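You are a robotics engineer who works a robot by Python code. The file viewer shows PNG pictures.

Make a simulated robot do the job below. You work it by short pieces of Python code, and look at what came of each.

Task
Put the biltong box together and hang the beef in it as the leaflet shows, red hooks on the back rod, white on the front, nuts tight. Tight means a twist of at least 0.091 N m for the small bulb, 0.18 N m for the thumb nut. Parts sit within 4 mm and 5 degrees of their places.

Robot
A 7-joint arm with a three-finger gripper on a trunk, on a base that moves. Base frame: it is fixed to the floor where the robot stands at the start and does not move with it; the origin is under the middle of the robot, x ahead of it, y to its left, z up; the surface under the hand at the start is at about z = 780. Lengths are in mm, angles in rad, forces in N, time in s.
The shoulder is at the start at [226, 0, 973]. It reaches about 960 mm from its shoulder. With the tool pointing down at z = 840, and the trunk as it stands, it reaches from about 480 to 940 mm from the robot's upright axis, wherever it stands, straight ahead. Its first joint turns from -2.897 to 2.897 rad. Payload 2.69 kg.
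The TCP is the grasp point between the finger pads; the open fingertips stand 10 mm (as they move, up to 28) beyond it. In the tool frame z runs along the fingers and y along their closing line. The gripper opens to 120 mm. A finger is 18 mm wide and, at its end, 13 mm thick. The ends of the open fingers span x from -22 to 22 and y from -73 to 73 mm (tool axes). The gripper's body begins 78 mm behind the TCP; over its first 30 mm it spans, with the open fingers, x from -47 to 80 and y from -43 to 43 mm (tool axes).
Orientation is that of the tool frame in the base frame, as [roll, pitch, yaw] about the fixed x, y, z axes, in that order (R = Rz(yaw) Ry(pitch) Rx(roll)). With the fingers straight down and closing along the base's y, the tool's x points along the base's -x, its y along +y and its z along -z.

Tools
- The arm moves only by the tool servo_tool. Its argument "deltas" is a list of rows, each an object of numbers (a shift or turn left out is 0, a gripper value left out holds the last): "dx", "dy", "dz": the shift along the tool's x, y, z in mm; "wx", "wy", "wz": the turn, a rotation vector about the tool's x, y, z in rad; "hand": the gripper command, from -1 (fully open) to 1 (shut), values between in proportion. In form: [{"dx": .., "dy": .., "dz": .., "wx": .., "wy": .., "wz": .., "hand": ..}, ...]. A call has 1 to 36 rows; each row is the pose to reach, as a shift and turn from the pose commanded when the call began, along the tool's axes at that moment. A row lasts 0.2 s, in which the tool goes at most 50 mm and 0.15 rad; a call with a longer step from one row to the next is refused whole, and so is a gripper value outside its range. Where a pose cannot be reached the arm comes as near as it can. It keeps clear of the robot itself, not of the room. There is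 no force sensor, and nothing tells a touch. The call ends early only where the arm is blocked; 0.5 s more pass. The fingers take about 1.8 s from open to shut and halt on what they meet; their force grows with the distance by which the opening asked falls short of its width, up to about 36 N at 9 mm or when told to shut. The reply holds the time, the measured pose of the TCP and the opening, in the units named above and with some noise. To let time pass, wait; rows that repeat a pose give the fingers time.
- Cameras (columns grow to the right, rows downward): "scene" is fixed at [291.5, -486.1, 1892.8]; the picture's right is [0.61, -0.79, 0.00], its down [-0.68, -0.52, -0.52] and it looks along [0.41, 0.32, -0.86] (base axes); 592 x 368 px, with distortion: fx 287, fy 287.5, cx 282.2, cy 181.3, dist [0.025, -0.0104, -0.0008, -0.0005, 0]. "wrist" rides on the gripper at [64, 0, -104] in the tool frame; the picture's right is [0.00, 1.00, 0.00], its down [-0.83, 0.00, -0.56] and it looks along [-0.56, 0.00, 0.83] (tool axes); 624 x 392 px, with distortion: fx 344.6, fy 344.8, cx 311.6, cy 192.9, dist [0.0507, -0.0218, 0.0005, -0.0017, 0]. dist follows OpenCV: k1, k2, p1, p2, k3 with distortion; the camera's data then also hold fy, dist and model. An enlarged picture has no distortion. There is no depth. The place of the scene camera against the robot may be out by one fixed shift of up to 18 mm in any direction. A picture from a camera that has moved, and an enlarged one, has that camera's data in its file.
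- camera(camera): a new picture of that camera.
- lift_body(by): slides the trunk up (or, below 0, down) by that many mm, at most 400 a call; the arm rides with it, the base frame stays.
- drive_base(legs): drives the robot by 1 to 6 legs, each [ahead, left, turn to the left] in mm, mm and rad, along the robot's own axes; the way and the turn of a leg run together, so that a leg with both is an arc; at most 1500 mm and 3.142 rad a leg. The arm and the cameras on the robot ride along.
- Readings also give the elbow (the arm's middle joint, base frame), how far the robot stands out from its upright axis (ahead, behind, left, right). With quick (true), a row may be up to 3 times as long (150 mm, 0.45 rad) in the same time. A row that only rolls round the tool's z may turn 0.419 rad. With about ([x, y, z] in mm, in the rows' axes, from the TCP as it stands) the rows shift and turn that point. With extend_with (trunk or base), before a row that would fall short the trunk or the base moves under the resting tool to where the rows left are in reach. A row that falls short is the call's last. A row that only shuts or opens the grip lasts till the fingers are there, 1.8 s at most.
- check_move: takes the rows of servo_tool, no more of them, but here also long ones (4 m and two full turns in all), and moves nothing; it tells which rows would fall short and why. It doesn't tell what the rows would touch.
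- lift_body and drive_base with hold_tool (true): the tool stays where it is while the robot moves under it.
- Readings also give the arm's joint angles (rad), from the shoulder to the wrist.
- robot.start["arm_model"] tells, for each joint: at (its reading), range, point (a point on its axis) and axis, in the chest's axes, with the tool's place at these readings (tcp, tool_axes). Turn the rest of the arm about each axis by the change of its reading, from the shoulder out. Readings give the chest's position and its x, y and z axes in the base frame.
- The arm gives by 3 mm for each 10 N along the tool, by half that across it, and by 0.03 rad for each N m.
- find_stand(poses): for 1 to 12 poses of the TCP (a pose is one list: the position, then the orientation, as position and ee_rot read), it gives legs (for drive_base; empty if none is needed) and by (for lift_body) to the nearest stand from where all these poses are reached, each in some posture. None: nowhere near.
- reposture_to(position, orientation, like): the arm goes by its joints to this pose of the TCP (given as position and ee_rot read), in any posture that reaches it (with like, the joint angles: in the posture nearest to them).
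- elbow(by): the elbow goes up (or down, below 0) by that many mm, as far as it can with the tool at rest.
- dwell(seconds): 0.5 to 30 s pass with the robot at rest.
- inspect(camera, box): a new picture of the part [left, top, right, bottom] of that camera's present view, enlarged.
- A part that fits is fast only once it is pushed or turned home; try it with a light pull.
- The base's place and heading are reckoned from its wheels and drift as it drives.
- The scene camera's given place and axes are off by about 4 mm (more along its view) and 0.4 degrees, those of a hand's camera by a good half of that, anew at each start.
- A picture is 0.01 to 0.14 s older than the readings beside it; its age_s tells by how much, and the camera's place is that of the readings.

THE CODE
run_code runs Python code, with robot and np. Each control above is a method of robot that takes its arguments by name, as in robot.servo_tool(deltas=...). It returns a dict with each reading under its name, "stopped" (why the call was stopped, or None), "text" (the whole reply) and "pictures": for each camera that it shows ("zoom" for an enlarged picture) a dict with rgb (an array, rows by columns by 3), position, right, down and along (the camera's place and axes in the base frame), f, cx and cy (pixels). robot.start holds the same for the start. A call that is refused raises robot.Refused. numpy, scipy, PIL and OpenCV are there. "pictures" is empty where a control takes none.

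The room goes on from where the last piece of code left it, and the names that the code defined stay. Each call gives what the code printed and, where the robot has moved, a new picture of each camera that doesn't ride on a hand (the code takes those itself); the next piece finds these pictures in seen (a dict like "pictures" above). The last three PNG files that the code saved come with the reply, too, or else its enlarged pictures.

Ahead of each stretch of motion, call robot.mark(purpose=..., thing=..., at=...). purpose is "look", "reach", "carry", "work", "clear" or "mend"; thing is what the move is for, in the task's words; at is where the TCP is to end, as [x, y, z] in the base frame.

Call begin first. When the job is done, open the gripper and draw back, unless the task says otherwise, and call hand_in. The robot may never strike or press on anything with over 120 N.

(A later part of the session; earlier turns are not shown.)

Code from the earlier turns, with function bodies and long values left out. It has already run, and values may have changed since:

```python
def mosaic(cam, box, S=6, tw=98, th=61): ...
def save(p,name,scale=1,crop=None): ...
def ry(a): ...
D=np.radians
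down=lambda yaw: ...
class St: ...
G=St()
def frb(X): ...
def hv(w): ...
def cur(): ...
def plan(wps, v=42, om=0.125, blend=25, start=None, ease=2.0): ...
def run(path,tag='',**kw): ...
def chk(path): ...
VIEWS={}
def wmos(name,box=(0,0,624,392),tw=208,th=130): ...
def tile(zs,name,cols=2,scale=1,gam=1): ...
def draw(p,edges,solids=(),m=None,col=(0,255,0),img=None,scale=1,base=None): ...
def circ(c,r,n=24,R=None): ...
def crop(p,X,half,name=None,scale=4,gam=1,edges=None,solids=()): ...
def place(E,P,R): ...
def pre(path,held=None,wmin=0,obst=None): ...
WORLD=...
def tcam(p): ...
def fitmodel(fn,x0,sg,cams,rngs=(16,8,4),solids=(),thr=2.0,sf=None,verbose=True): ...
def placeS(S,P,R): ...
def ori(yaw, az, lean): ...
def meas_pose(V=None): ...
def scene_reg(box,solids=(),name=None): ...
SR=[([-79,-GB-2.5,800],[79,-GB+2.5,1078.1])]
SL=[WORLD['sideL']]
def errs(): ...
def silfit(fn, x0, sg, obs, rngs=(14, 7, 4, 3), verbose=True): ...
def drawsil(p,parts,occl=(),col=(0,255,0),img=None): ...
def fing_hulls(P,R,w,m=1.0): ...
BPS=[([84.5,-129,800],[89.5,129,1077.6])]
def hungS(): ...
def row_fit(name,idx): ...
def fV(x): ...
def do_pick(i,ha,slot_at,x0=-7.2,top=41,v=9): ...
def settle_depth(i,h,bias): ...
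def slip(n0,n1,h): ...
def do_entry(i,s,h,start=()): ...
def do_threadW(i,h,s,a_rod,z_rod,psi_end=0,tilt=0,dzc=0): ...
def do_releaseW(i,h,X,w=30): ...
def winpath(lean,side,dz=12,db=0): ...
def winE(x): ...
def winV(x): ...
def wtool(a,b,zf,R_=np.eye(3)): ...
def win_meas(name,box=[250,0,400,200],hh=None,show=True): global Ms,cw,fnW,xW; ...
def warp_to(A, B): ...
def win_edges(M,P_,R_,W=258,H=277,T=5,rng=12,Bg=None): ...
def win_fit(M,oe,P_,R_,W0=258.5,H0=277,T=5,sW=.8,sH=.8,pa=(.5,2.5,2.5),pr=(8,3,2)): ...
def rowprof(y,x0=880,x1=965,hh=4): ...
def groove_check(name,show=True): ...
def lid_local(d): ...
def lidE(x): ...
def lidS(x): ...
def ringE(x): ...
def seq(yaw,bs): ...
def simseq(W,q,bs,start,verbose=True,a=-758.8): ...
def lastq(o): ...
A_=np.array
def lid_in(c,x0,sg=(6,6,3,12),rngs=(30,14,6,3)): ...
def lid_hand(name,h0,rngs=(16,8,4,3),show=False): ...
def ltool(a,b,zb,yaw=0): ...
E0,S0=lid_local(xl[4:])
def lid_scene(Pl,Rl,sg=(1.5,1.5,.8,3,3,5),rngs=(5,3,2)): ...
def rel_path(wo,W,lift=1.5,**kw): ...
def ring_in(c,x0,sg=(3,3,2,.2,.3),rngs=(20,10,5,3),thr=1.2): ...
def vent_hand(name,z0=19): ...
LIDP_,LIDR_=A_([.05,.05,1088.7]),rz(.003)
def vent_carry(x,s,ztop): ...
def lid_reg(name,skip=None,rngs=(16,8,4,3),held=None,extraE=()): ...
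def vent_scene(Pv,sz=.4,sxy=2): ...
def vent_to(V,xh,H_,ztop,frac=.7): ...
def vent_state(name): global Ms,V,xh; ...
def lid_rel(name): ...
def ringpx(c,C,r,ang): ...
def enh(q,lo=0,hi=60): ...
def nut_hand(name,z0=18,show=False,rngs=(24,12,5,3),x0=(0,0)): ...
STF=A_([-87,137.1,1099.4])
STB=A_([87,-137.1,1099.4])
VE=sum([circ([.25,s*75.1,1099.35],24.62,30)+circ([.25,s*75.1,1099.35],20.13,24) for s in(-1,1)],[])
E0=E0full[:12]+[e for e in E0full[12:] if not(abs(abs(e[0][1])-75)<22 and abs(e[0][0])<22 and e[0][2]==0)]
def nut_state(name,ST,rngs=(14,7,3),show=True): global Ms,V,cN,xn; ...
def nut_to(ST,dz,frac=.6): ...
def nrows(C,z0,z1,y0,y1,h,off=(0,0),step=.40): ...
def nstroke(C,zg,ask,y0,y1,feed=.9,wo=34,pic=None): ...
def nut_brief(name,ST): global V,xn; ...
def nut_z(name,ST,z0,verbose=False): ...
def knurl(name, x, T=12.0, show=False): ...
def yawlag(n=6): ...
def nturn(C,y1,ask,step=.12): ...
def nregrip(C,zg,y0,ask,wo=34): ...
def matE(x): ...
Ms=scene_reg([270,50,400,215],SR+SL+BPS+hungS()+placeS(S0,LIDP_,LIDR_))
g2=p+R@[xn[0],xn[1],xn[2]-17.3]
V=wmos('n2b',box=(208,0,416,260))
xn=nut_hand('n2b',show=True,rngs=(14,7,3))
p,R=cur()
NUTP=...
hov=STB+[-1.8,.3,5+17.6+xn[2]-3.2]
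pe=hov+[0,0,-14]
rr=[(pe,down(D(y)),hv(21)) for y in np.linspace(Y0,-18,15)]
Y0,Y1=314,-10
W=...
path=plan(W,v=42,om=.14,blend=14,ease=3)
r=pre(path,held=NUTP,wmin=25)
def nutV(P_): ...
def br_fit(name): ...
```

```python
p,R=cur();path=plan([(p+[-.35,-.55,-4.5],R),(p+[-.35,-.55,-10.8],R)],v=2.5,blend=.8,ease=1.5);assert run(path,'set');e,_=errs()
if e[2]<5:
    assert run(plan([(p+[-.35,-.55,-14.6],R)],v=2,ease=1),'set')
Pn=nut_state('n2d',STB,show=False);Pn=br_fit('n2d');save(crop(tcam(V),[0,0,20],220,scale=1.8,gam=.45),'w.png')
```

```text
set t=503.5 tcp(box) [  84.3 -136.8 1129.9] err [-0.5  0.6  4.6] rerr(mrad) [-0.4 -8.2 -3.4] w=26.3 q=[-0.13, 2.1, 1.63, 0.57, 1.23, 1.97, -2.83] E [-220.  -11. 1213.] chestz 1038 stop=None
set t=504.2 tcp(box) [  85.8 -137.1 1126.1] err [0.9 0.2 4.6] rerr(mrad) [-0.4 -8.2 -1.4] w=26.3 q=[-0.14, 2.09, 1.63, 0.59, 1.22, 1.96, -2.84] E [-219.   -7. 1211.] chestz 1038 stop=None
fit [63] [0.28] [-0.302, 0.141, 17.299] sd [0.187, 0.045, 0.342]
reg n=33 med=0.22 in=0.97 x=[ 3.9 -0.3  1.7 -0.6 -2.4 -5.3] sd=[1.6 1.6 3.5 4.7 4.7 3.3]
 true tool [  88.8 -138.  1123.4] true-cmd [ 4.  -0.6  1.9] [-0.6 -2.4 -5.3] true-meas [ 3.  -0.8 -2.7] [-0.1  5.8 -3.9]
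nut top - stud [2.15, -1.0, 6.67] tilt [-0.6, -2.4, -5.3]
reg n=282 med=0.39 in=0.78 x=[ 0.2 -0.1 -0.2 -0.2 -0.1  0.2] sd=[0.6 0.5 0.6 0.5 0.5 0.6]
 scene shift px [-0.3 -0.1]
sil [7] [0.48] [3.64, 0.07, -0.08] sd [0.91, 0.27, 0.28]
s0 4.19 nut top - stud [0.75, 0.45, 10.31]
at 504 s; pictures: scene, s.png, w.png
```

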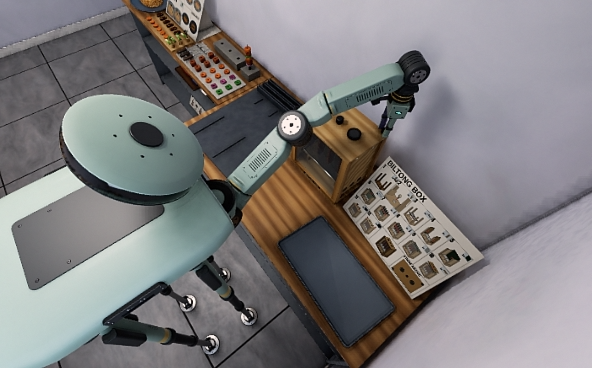

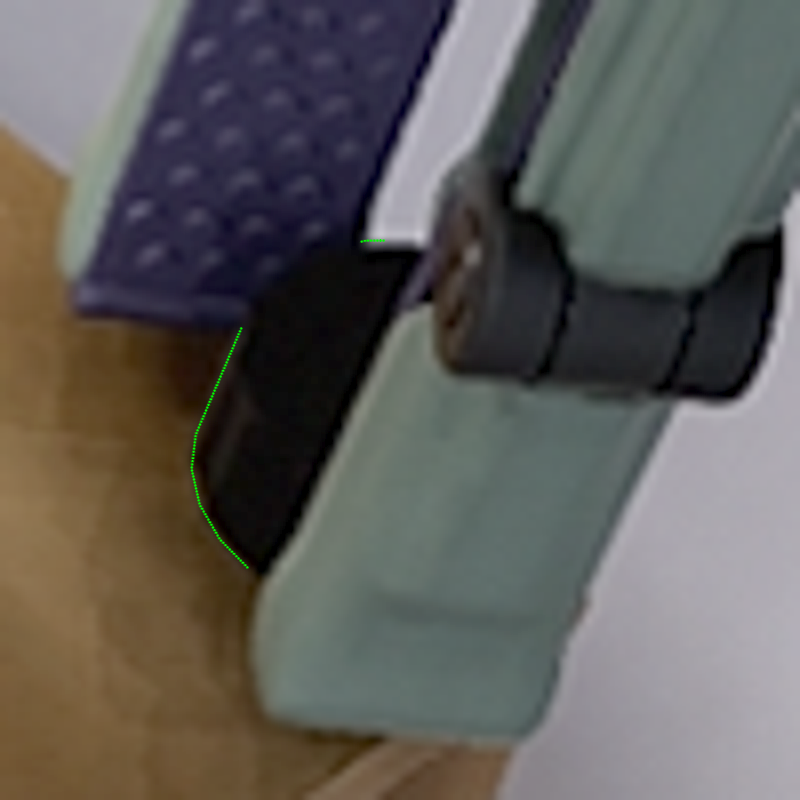

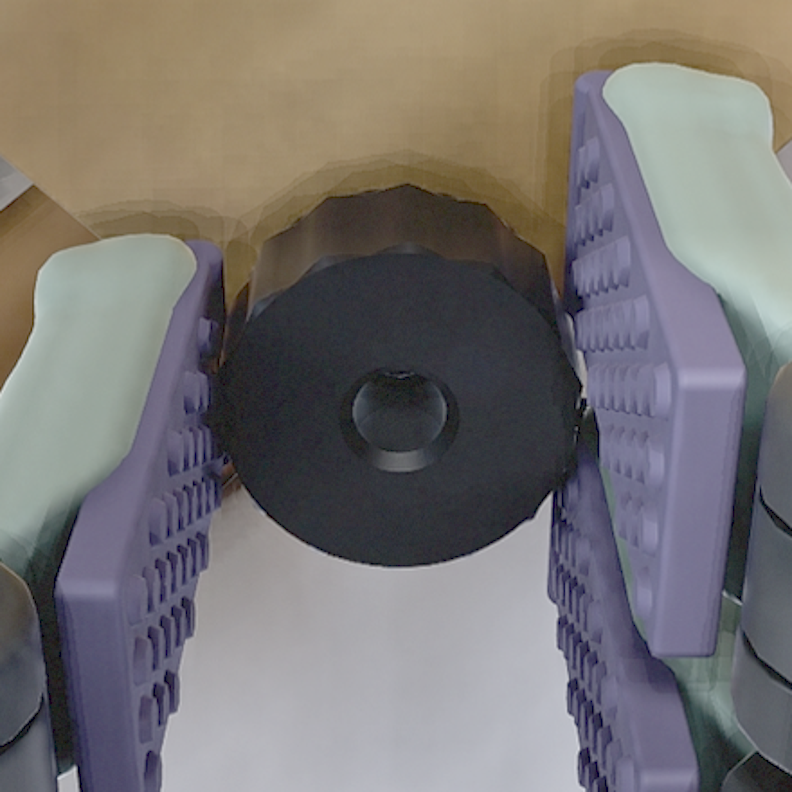

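```python
p,R=cur();RT=ry(.003);CB=(p+R@[xn[0],xn[1],0])[:2]+[.1,0];z=p[2]-1.6
R_=RT@down(G.yaw);path=[(A_([*CB,z])-R_@[xn[0],xn[1],0],R_,hv(21))]+nrows(CB,z,z-.6,D(Y0),D(Y1),hv(21),off=xn[:2]);r=chk(path);assert 'every row' in r['text']
robot.mark(purpose='work',thing='thumb nut',at=frb(A_([*CB,1123])).tolist())
assert run(path,'turn');G.yaw=D(Y1);Pn=nut_state('n2f',STB,show=False);Pn=br_fit('n2f')
def holeview(name):
    ct=tcam(VIEWS[name]);x,_=fitmodel(lambda x:circ(x[:3],12.89,30)+circ(x[:3],4.4,14),[0,0,16.5],[3,3,1],[ct],rngs=(14,7,3),thr=1.2,verbose=False);return enh(crop(ct,x,45,scale=4),0,45)
tile([holeview(n) for n in('n1e','n1f','n2d','n2f')],'w.png',cols=4)
```

```text
check: every row is in reach
turn t=508.1 tcp(box) [  85.5 -136.9 1125.2] err [0.6 0.7 5.9] rerr(mrad) [  0.2 -11.2  -0.7] w=26.3 q=[-0.15, 2.03, 1.42, 0.6, 1.42, 2.02, 2.79] E [-209.   -7. 1200.] chestz 1038 stop=None
fit [53] [0.28] [-0.542, 0.086, 16.837] sd [0.219, 0.06, 0.39]
reg n=31 med=0.10 in=1.00 x=[ 4.3  0.3  2.3 -0.4 -1.3  0.7] sd=[2.  0.9 3.5 4.5 4.9 3.2]
 true tool [  89.4 -137.2 1121.7] true-cmd [4.5 0.3 2.4] [-0.4 -1.3  0.7] true-meas [ 3.9 -0.3 -3.5] [-0.5  9.9  1.4]
nut top - stud [2.95, -0.14, 5.43] tilt [-0.4, 1.7, 0.7]
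reg n=279 med=0.40 in=0.80 x=[ 0.2 -0.1 -0.2 -0.1 -0.1  0.2] sd=[0.6 0.5 0.6 0.5 0.5 0.5]
 scene shift px [-0.3 -0.1]
sil [4] [0.56] [4.32, -0.03, -0.01] sd [1.05, 0.28, 0.3]
s0 4.57 nut top - stud [0.58, 0.61, 9.75]
at 508 s; pictures: scene, s.png, w.png
```

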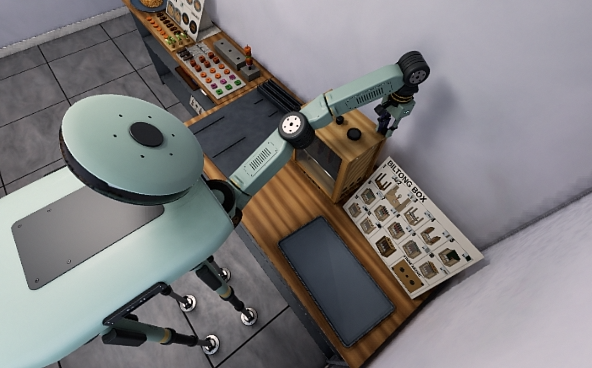

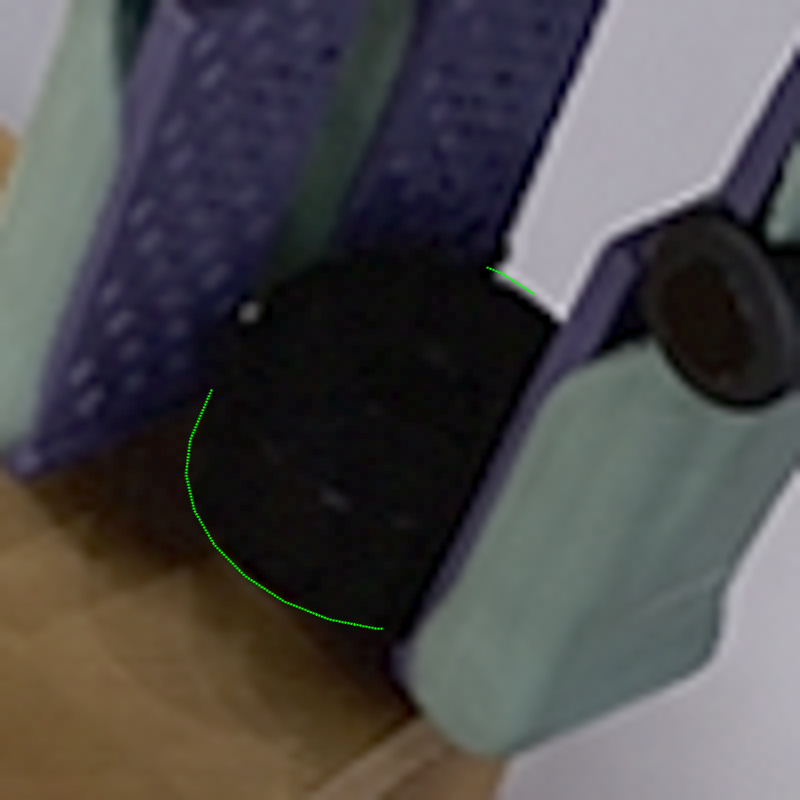

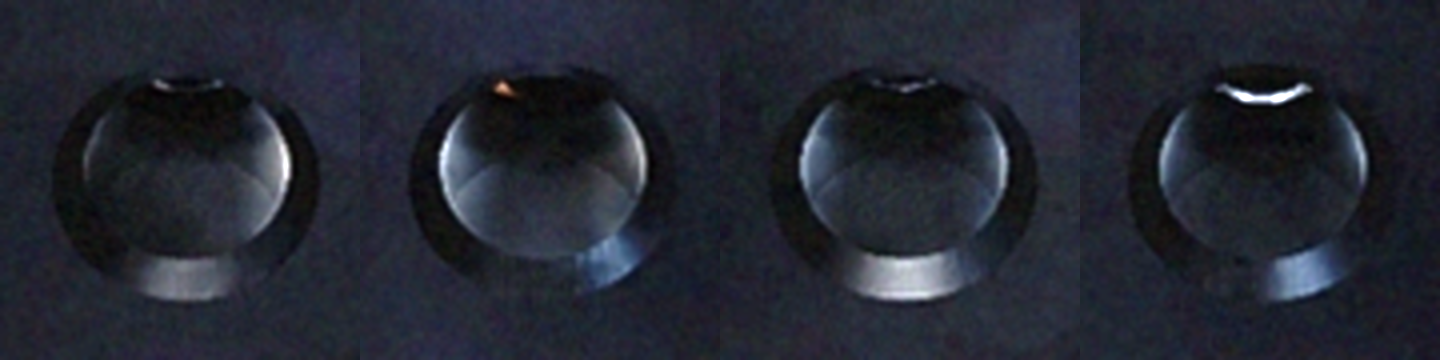

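```python
CB2=CB+[.3,.2]
for k in (2,3,4):
    nstroke(CB2,1120.6-.3*(k-2),22.0,Y0,Y1);V=wmos('n2s%d'%k);e,w_=errs();print('lag',round(w_[2],1))
    if w_[2]>6: break
tile([holeview('n1s%d'%j) for j in(2,3,4,5)]+[holeview('n2f')]+[holeview('n2s%d'%j) for j in range(2,k+1)],'w.png',cols=4)
```

```text
turn t=516.5 tcp(box) [  87.3 -135.2 1121.6] err [1.8 2.1 1.9] rerr(mrad) [-2.6 -2.5 -0.7] w=25.9 q=[-0.14, 2.03, 1.44, 0.6, 1.4, 2.01, 2.8] E [-208.   -7. 1198.] chestz 1038 stop=None
lag -0.7
turn t=524.7 tcp(box) [  86.9 -135.  1121.9] err [1.3 2.3 2.5] rerr(mrad) [-1.7 -3.7  2.3] w=26.3 q=[-0.15, 2.04, 1.45, 0.6, 1.38, 2.01, 2.79] E [-210.   -3. 1200.] chestz 1038 stop=None
lag 2.3
turn t=532.7 tcp(box) [  87.1 -136.8 1121.3] err [1.6 0.5 2.2] rerr(mrad) [-0.8 -3.9  0.3] w=26.3 q=[-0.15, 2.03, 1.45, 0.6, 1.39, 2.01, 2.79] E [-212.   -5. 1196.] chestz 1037 stop=None
lag 0.3
at 533 s; pictures: scene, w.png
```

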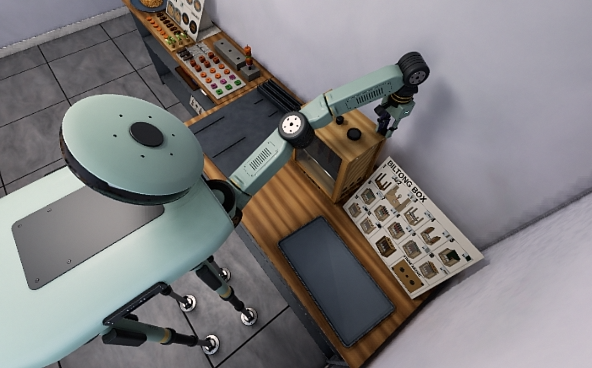

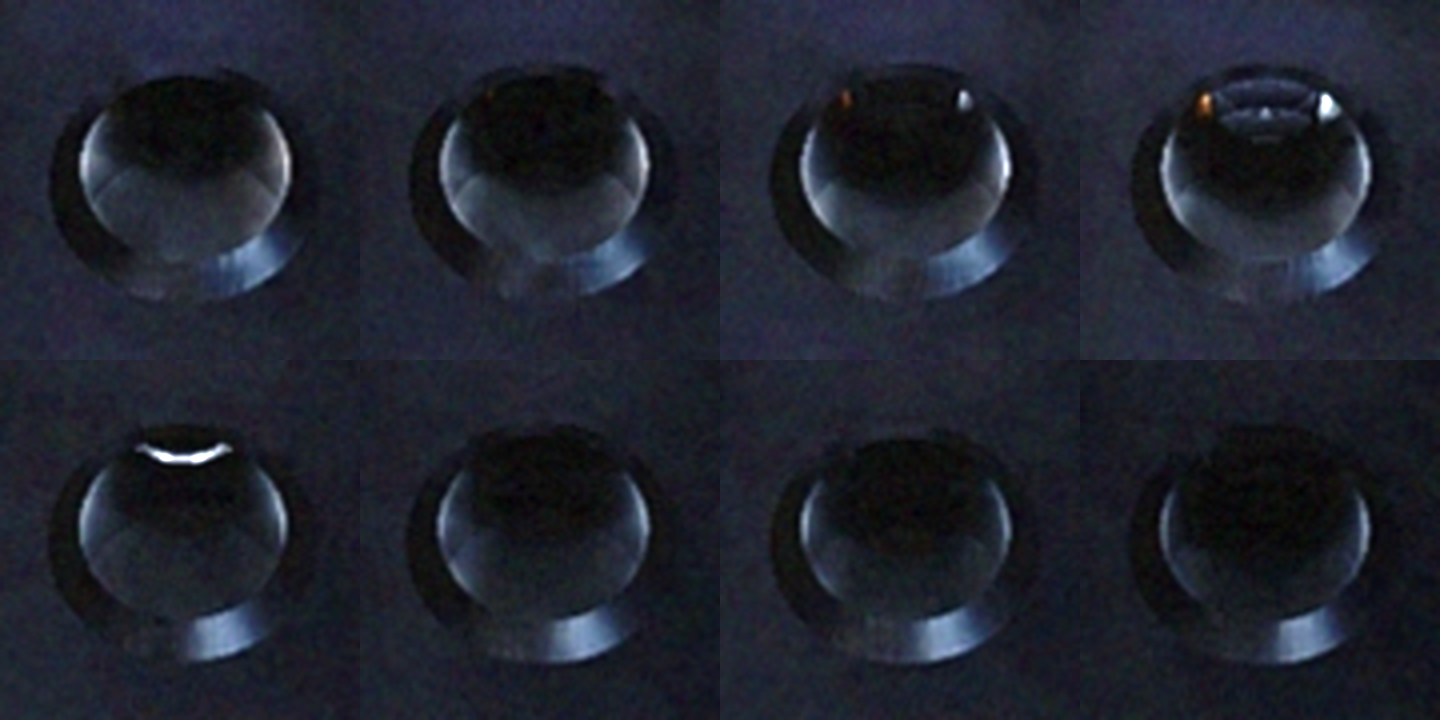

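```python
Ms=scene_reg([270,50,400,215],SR+SL+BPS+hungS()+placeS(S0,LIDP_,LIDR_))
nstroke(CB2+[.3,.3],1119.7,21.3,Y0,135,feed=.45,pic='n2p5');d,lag=nut_brief('n2s5',STB);print(nut_z('n2s5',STB,7.1))
tile([crop(tcam(VIEWS[n]),[0,0,18],160,scale=2.2,gam=.45) for n in('n2p5','n2s5')],'s.png');save(draw(V['cam'],place(E0,LIDP_,LIDR_)+VE,placeS(S0,LIDP_,LIDR_)),'w.png',.7)
```

```text
reg n=275 med=0.42 in=0.79 x=[ 0.2 -0.1 -0.2 -0.2 -0.1  0.2] sd=[0.6 0.5 0.6 0.5 0.5 0.6]
 scene shift px [-0.3 -0.1]
back t=537.4 tcp(box) [  85.2 -137.2 1122.9] err [-0.7 -0.2  3.2] rerr(mrad) [ 0.3 -1.9  1.6] w=26.2 q=[-0.14, 2.1, 1.68, 0.59, 1.17, 1.95, -2.83] E [-220.   -6. 1212.] chestz 1037 stop=None
turn t=539.6 tcp(box) [  86.1 -135.8 1122.1] err [0.2 1.1 2.8] rerr(mrad) [ 1.1 -8.4  3.7] w=26.2 q=[-0.16, 2.05, 1.51, 0.61, 1.32, 1.99, 0.26] E [-211.   -3. 1202.] chestz 1037 stop=None
fit [80] [0.28] [-0.107, -0.005, 16.908] sd [0.156, 0.039, 0.294]
reg n=604 med=0.68 in=0.66 x=[ 2.4  0.4  3.4  0.4 -2.2  8.9] sd=[0.2 0.1 0.1 0.5 0.6 0.4]
 true tool [  88.1 -136.9 1122.6] true-cmd [2.2 0.1 3.3] [ 0.4 -2.2  8.9] true-meas [ 2.  -1.1  0.5] [-0.8  6.1  5.1]
>> n2s5 nut top - stud [0.99, 0.29, 6.26] in hand [-0.11, -0.0, 16.91] lag 8.9
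[0.1 0.1 5.3]
at 540 s; pictures: scene, s.png, w.png
```

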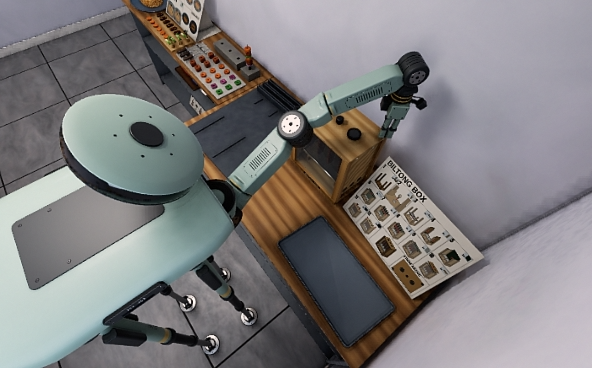

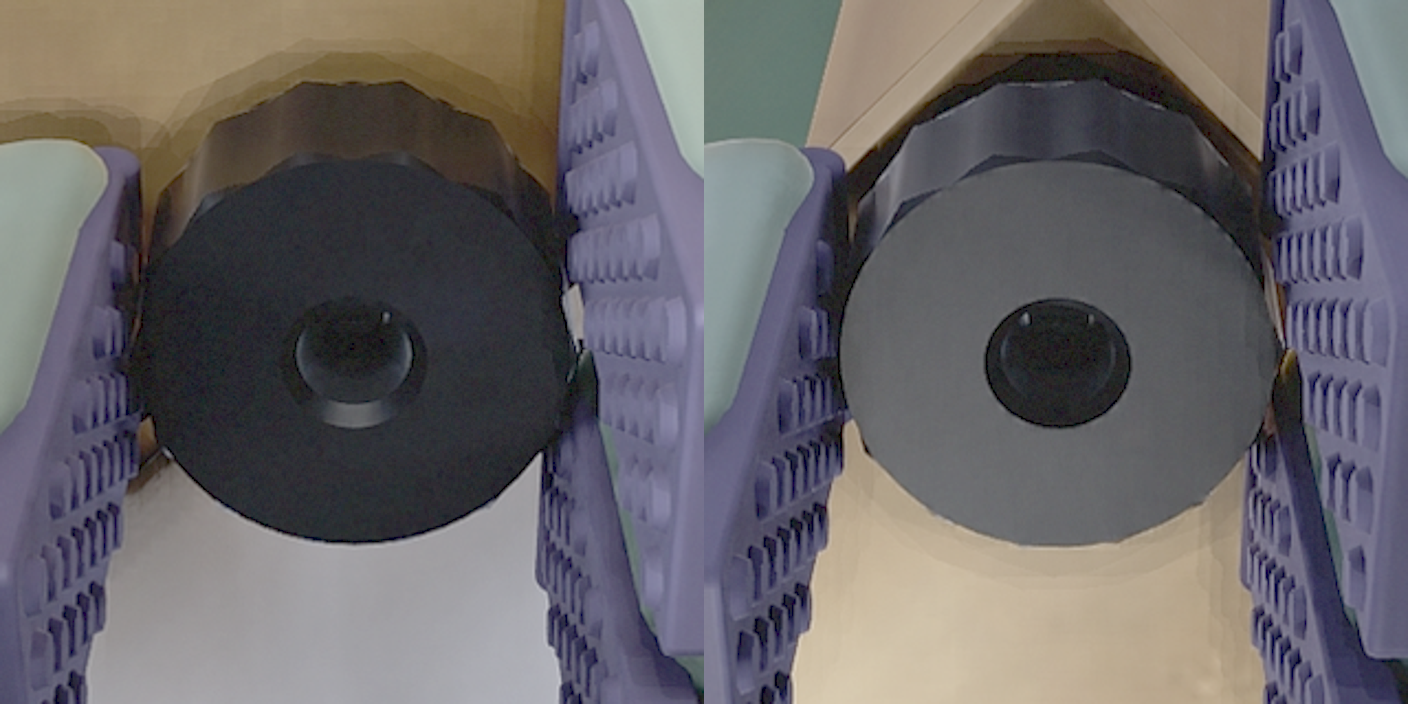

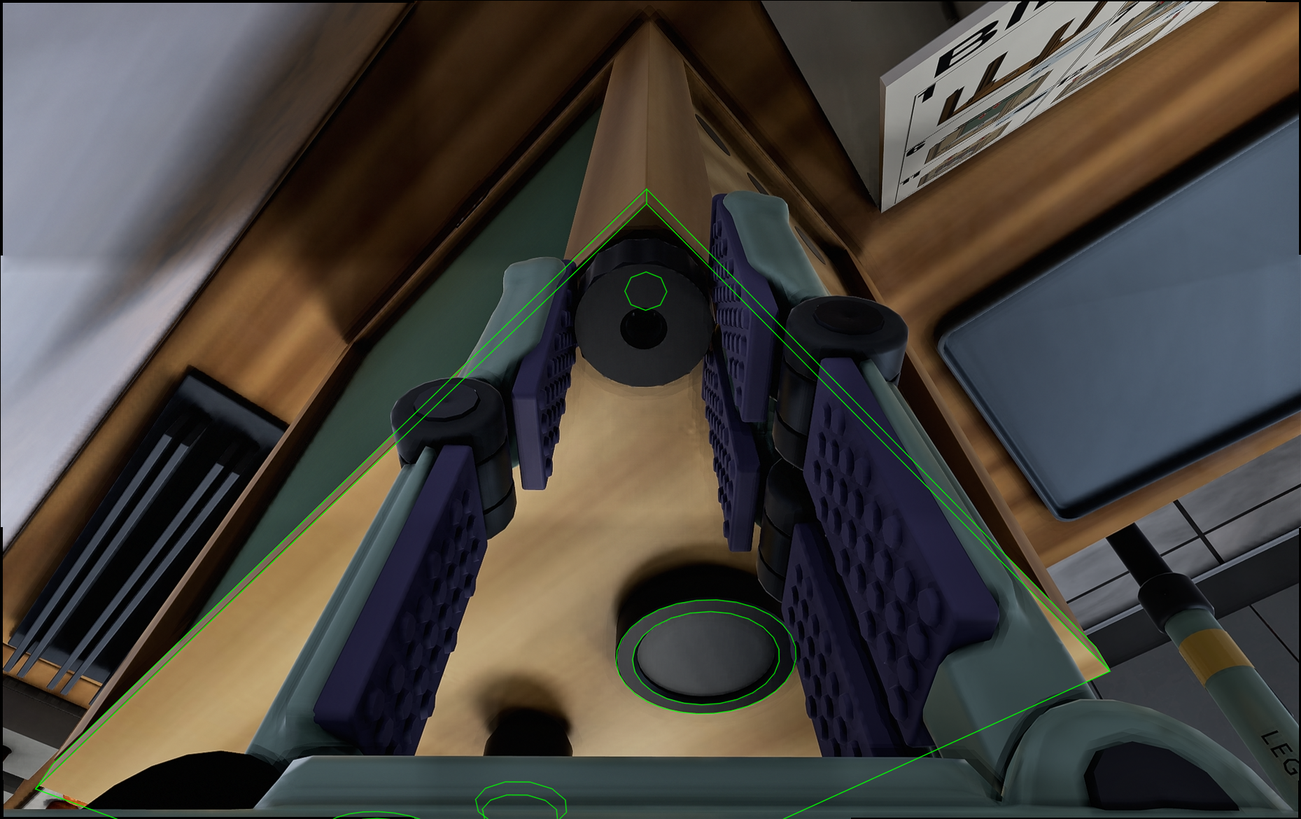

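```python
print(yawlag(1));nturn(CB2+[.3,.3],121,21.3);d,lag=nut_brief('n2t1',STB);print(yawlag(1))
tile([crop(tcam(VIEWS[n]),[0,0,18],160,scale=2.2,gam=.45) for n in('n2s5','n2t1')],'s.png')
```

```text
[7.3]
turn t=540.7 tcp(box) [  86.4 -136.1 1122. ] err [0.6 0.8 2.7] rerr(mrad) [ 1.7 -3.8  4.1] w=26.2 q=[-0.14, 2.05, 1.51, 0.59, 1.34, 2.0, 0.51] E [-212.   -8. 1198.] chestz 1037 stop=None
fit [72] [0.25] [-0.471, 0.016, 16.918] sd [0.175, 0.044, 0.325]
reg n=450 med=0.43 in=0.74 x=[ 2.3 -0.3  3.2  2.2  1.1  5.3] sd=[0.2 0.1 0.2 0.4 0.6 0.5]
 true tool [  87.8 -137.2 1122.6] true-cmd [ 1.9 -0.2  3.4] [2.2 1.1 5.3] true-meas [ 1.3 -1.   0.6] [0.5 4.9 1.3]
>> n2t1 nut top - stud [0.45, 0.35, 6.32] in hand [-0.47, 0.02, 16.92] lag 5.3
[5.]
at 541 s; pictures: scene, s.png
```

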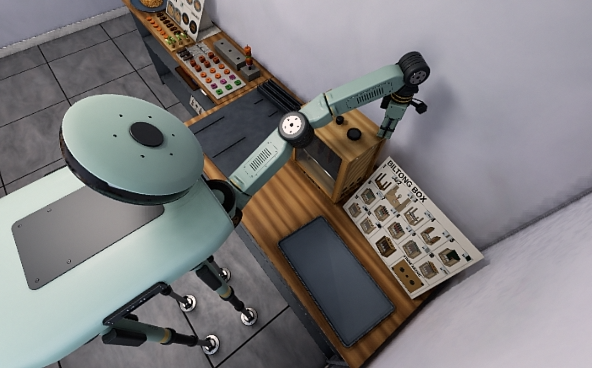

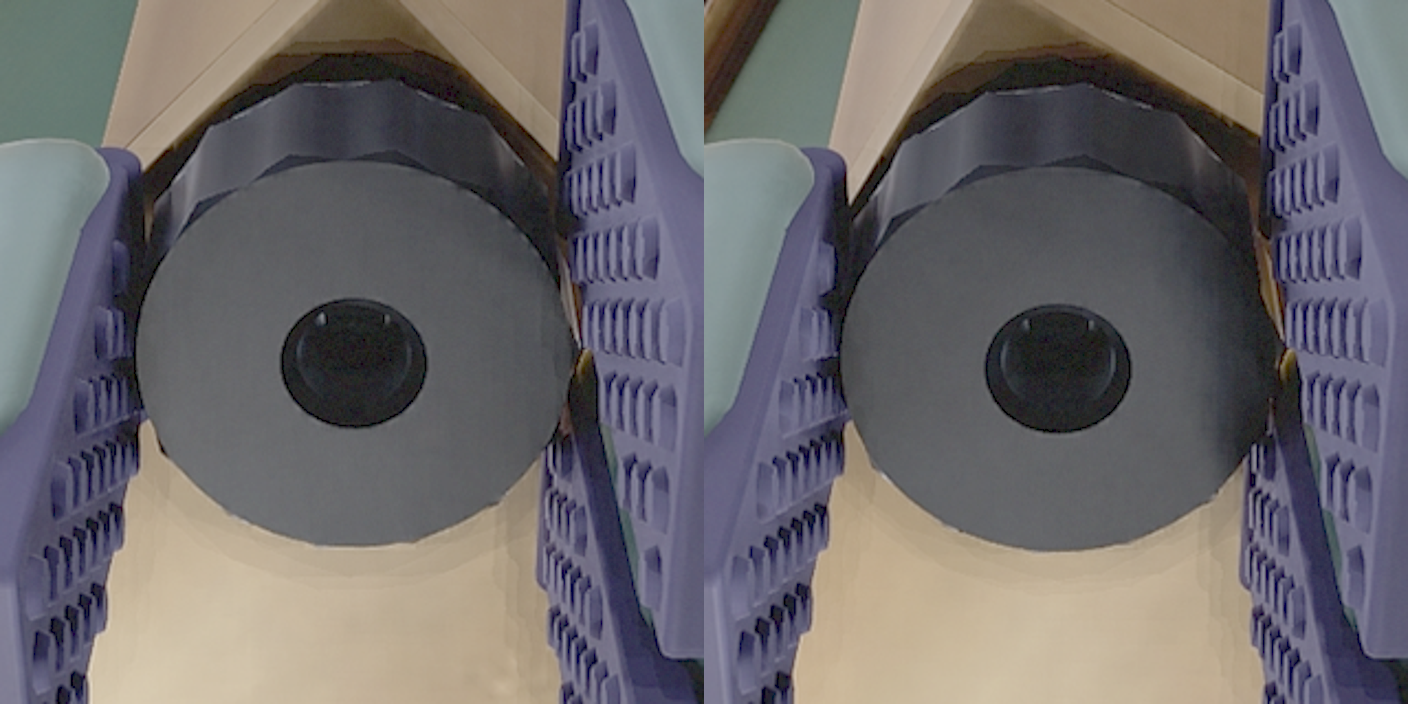

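```python
nturn(CB2+[.3,.3],101,21.3);d,lag=nut_brief('n2t2',STB);print(yawlag(1))
tile([crop(tcam(VIEWS[n]),[0,0,18],160,scale=2.2,gam=.45) for n in('n2t1','n2t2')],'s.png')
```

```text
turn t=541.7 tcp(box) [  86.3 -136.3 1122. ] err [0.4 0.7 2.7] rerr(mrad) [-0.3 -6.7  9.1] w=26.2 q=[-0.15, 2.05, 1.49, 0.61, 1.35, 2.0, 0.85] E [-214.   -5. 1203.] chestz 1037 stop=None
fit [62] [0.33] [-0.299, -0.038, 16.638] sd [0.244, 0.05, 0.413]
reg n=484 med=0.38 in=0.74 x=[ 2.3 -0.2  3.5 -0.2 -2.9 15.2] sd=[0.1 0.1 0.1 0.4 0.5 0.4]
 true tool [  87.5 -137.4 1122.7] true-cmd [ 1.6 -0.4  3.4] [-0.2 -2.9 15.2] true-meas [ 1.2 -1.1  0.7] [0.1 3.8 6.1]
>> n2t2 nut top - stud [0.44, 0.01, 6.64] in hand [-0.3, -0.04, 16.64] lag 15.2
[11.8]
at 542 s; pictures: scene, s.png
```

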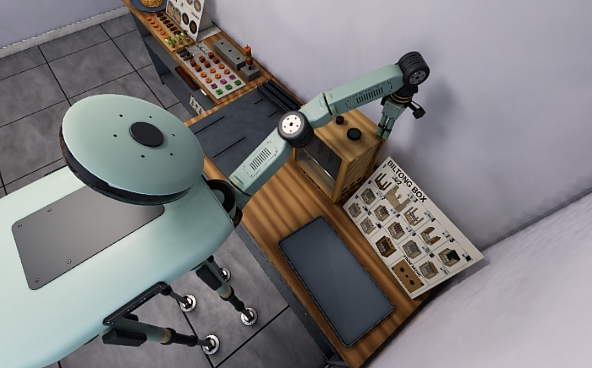

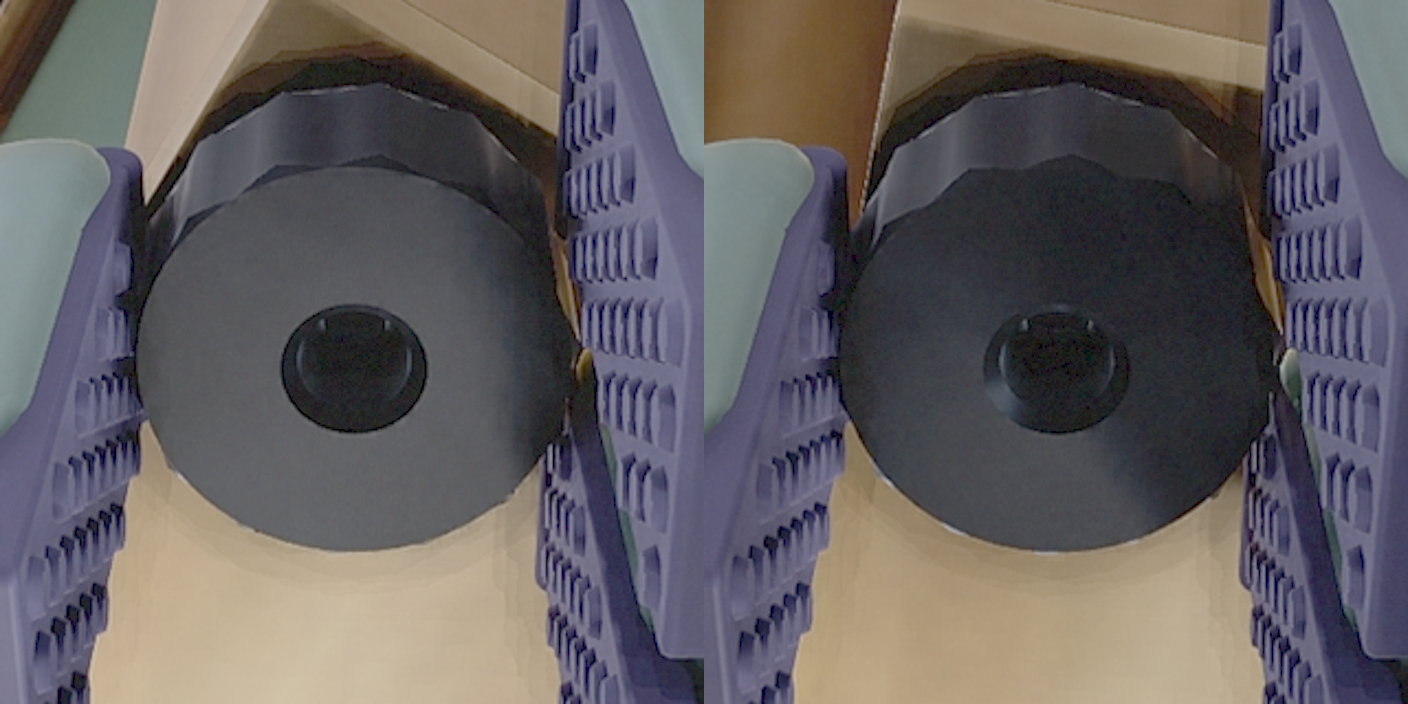

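```python
la=yawlag(1);lag0=lag;e0=errs()[1][2];p,R=cur();robot.mark(purpose='clear',thing='thumb nut',at=frb(p+[0,0,30]).tolist())
assert run([(p,R,hv(40))],'release');lb=yawlag(1);e1=errs()[1][2];d,lag=nut_brief('n2t3',STB)
print('spring: camera reading %.1f, tcp reading %.1f, picture %.1f mrad'%(la[0]-lb[0],e0-e1,lag0-lag))
tile([crop(tcam(VIEWS[n]),[0,0,18],200,scale=1.8,gam=.45) for n in('n2t2','n2t3')],'s.png')
```

```text
release t=542.2 tcp(box) [  86.2 -136.3 1122. ] err [0.3 0.7 2.7] rerr(mrad) [-0.3 -6.7 -0.9] w=39.6 q=[-0.15, 2.05, 1.49, 0.6, 1.35, 2.0, 0.86] E [-214.   -5. 1203.] chestz 1037 stop=None
fit [77] [0.32] [-0.36, -0.159, 16.8] sd [0.181, 0.039, 0.319]
reg n=501 med=0.53 in=0.70 x=[ 1.9 -0.1  2.8 -0.4  0.7  0.7] sd=[0.1 0.1 0.1 0.4 0.6 0.4]
 true tool [  87.7 -137.1 1122. ] true-cmd [ 1.8 -0.1  2.7] [-0.4  0.7  0.7] true-meas [ 1.5 -0.8  0. ] [-0.1  7.4  1.5]
>> n2t3 nut top - stud [0.68, 0.36, 5.8] in hand [-0.36, -0.16, 16.8] lag 0.7
spring: camera reading 12.1, tcp reading 10.0, picture 14.6 mrad
at 542 s; pictures: scene, s.png
```

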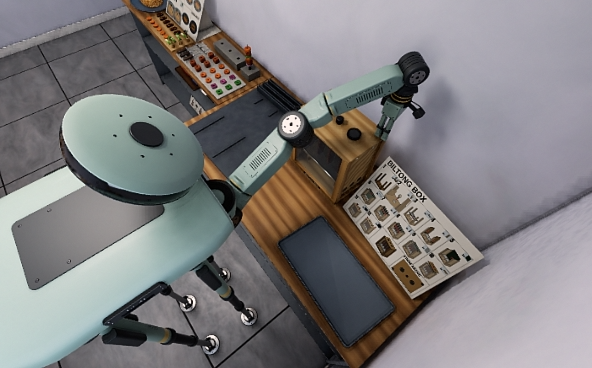

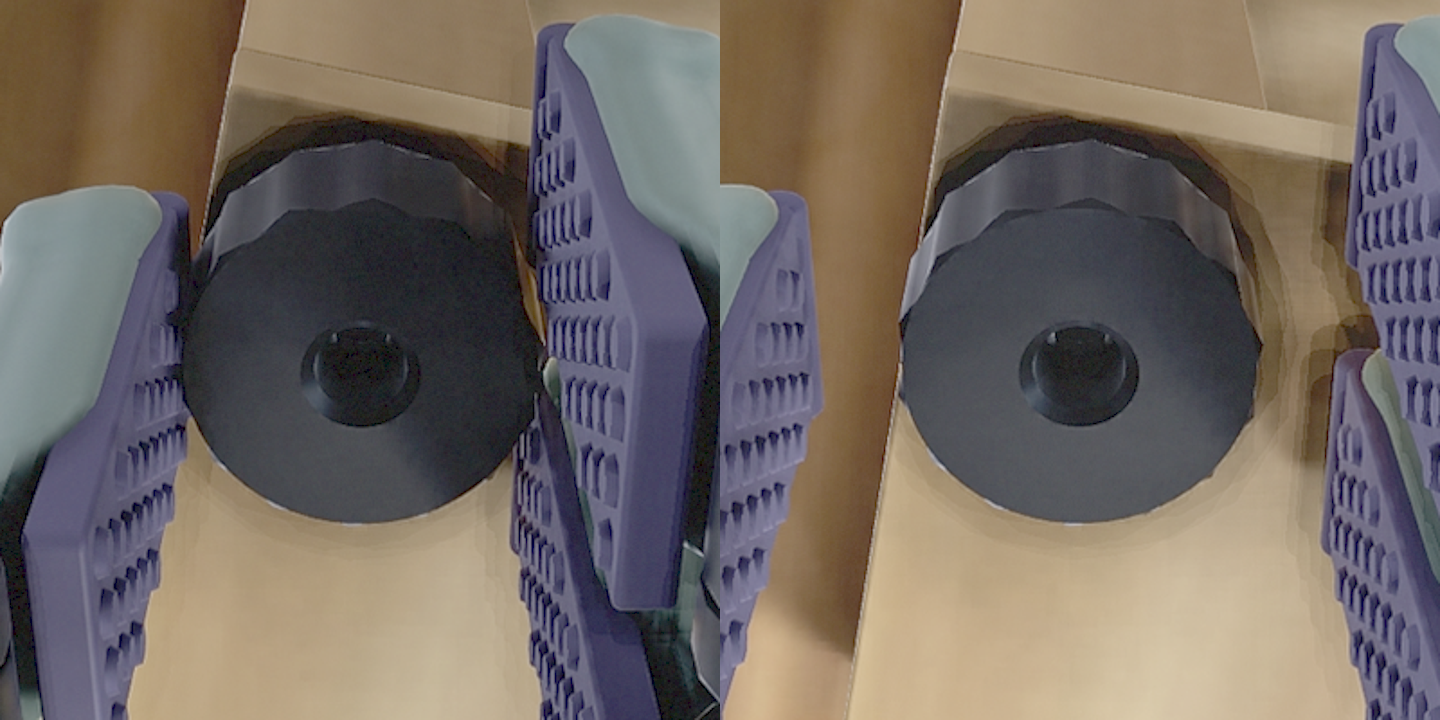

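```python
WORLD['nutB']=([73.5,-150.6,1088],[100.5,-123.6,1106.5]);p,R=cur()
W=[(p+[0,0,30],R,42),(A_([0,-170,1175.]),ori(80,180,14),80),(A_([-215,-190,1150.]),ori(50,180,25),118)]
path=plan(W,v=38,blend=14,ease=3);r=pre(path,wmin=40);print(len(path))
```

```text
sim: rows 14 maxerr 0.0 0.000 forearm axis clear 181 FR row 0 margins [2.13, 0.0, 0.83, 0.38, 1.53, 0.0, 2.03] q [-0.73, 2.16, 0.83, 2.05, 1.13, 1.82, 0.71] E [-304.  154. 1252.]
clear: ['fing/nutB 3.3@0', 'fing/lid 4.8@0', 'fing/BR 13.7@0', 'fing/studB 15.3@0', 'fing/sideR 15.6@0', 'fing/backp 21.4@0', 'fing/ventR 32.4@0']
check: every row is in reach
14
at 542 s; pictures: scene
```

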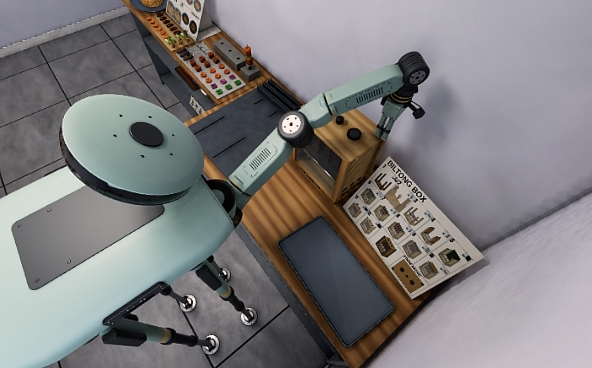

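```python
W=[(p+[0,0,32],R,42),(A_([0,-50,1180.]),ori(98,185,14),80),(A_([-215,190,1150.]),ori(90,205,28),120)]
path=plan(W,v=40,blend=14,ease=3);r=pre(path,wmin=40);assert 'every row' in r['text']
robot.mark(purpose='clear',thing='biltong box',at=frb(W[-1][0]).tolist());assert run(path,'clear')
Ms=scene_reg([270,70,400,215],SR+SL+BPS+hungS()+placeS(S0,LIDP_,LIDR_));Pf,Rf=lid_scene(LIDP_,LIDR_);vent_scene(A_([0,-75,1099.3]));vent_scene(A_([0,75,1099.3]))
for ST in(STF,STB):
    x,_=fitmodel(lambda x:circ(ST+x,12.9,24)+circ(ST+x,4.4,12),[0,0,6.8],[.15,.15,3],[Ms],rngs=(4,3,2),thr=1.2)
save(crop(Ms,[0,0,960],330,scale=2,gam=.8),'s.png');tile([crop(Ms,ST+[0,0,-2],40,scale=8,gam=.6) for ST in(STF,STB)],'w.png')
Mall=mosaic('scene',[120,0,500,368]);save(Mall,'all.png',.5)
```

```text
sim: rows 16 maxerr 0.0 0.000 forearm axis clear 181 FR row 0 margins [1.19, 0.0, 0.8, 0.36, 1.53, 0.0, 1.98] q [-1.67, 1.82, 0.69, 2.08, 1.3, 1.9, 1.02] E [-545.  325. 1146.]
clear: ['fing/nutB 3.3@0', 'fing/lid 4.9@0', 'fing/BR 13.8@0', 'fing/studB 15.3@0', 'fing/sideR 15.7@0', 'fing/backp 21.5@0', 'fing/ventR 29.2@2']
check: every row is in reach
clear t=545.8 tcp(box) [-215.7  191.2 1151.6] err [-0.7  1.2  1.6] rerr(mrad) [ 0.3 -1.5  1.1] w=119.8 q=[-1.75, 1.88, 0.72, 2.08, 1.25, 1.8, 1.06] E [-569.  313. 1167.] chestz 1036 stop=None
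reg n=340 med=0.25 in=0.86 x=[ 0.2 -0.1 -0.1 -0.2 -0.1  0.3] sd=[0.5 0.5 0.6 0.5 0.5 0.5]
 scene shift px [-0.3  0. ]
fit [205] [0.27] [0.103, -0.132, 0.029, -1.192, -0.466, -1.08] sd [0.43, 0.295, 0.563, 1.516, 1.804, 1.389]
lid [0.15, -0.08, 1088.73] [-1.2, -0.5, 1.9] holes-studs [[-0.11, -0.26, -19.88], [0.42, 0.08, -19.47]]
fit [113] [0.34] [0.331, -75.095, 1099.328] sd [0.354, 0.25, 0.392]
fit [115] [0.32] [0.035, 75.322, 1099.316] sd [0.357, 0.316, 0.39]
fit [64] [0.24] [0.004, -0.003, 6.906] sd [0.136, 0.139, 0.27]
fit [67] [0.17] [0.014, -0.03, 7.168] sd [0.145, 0.124, 0.257]
at 546 s; pictures: scene, s.png, w.png, all.png
```

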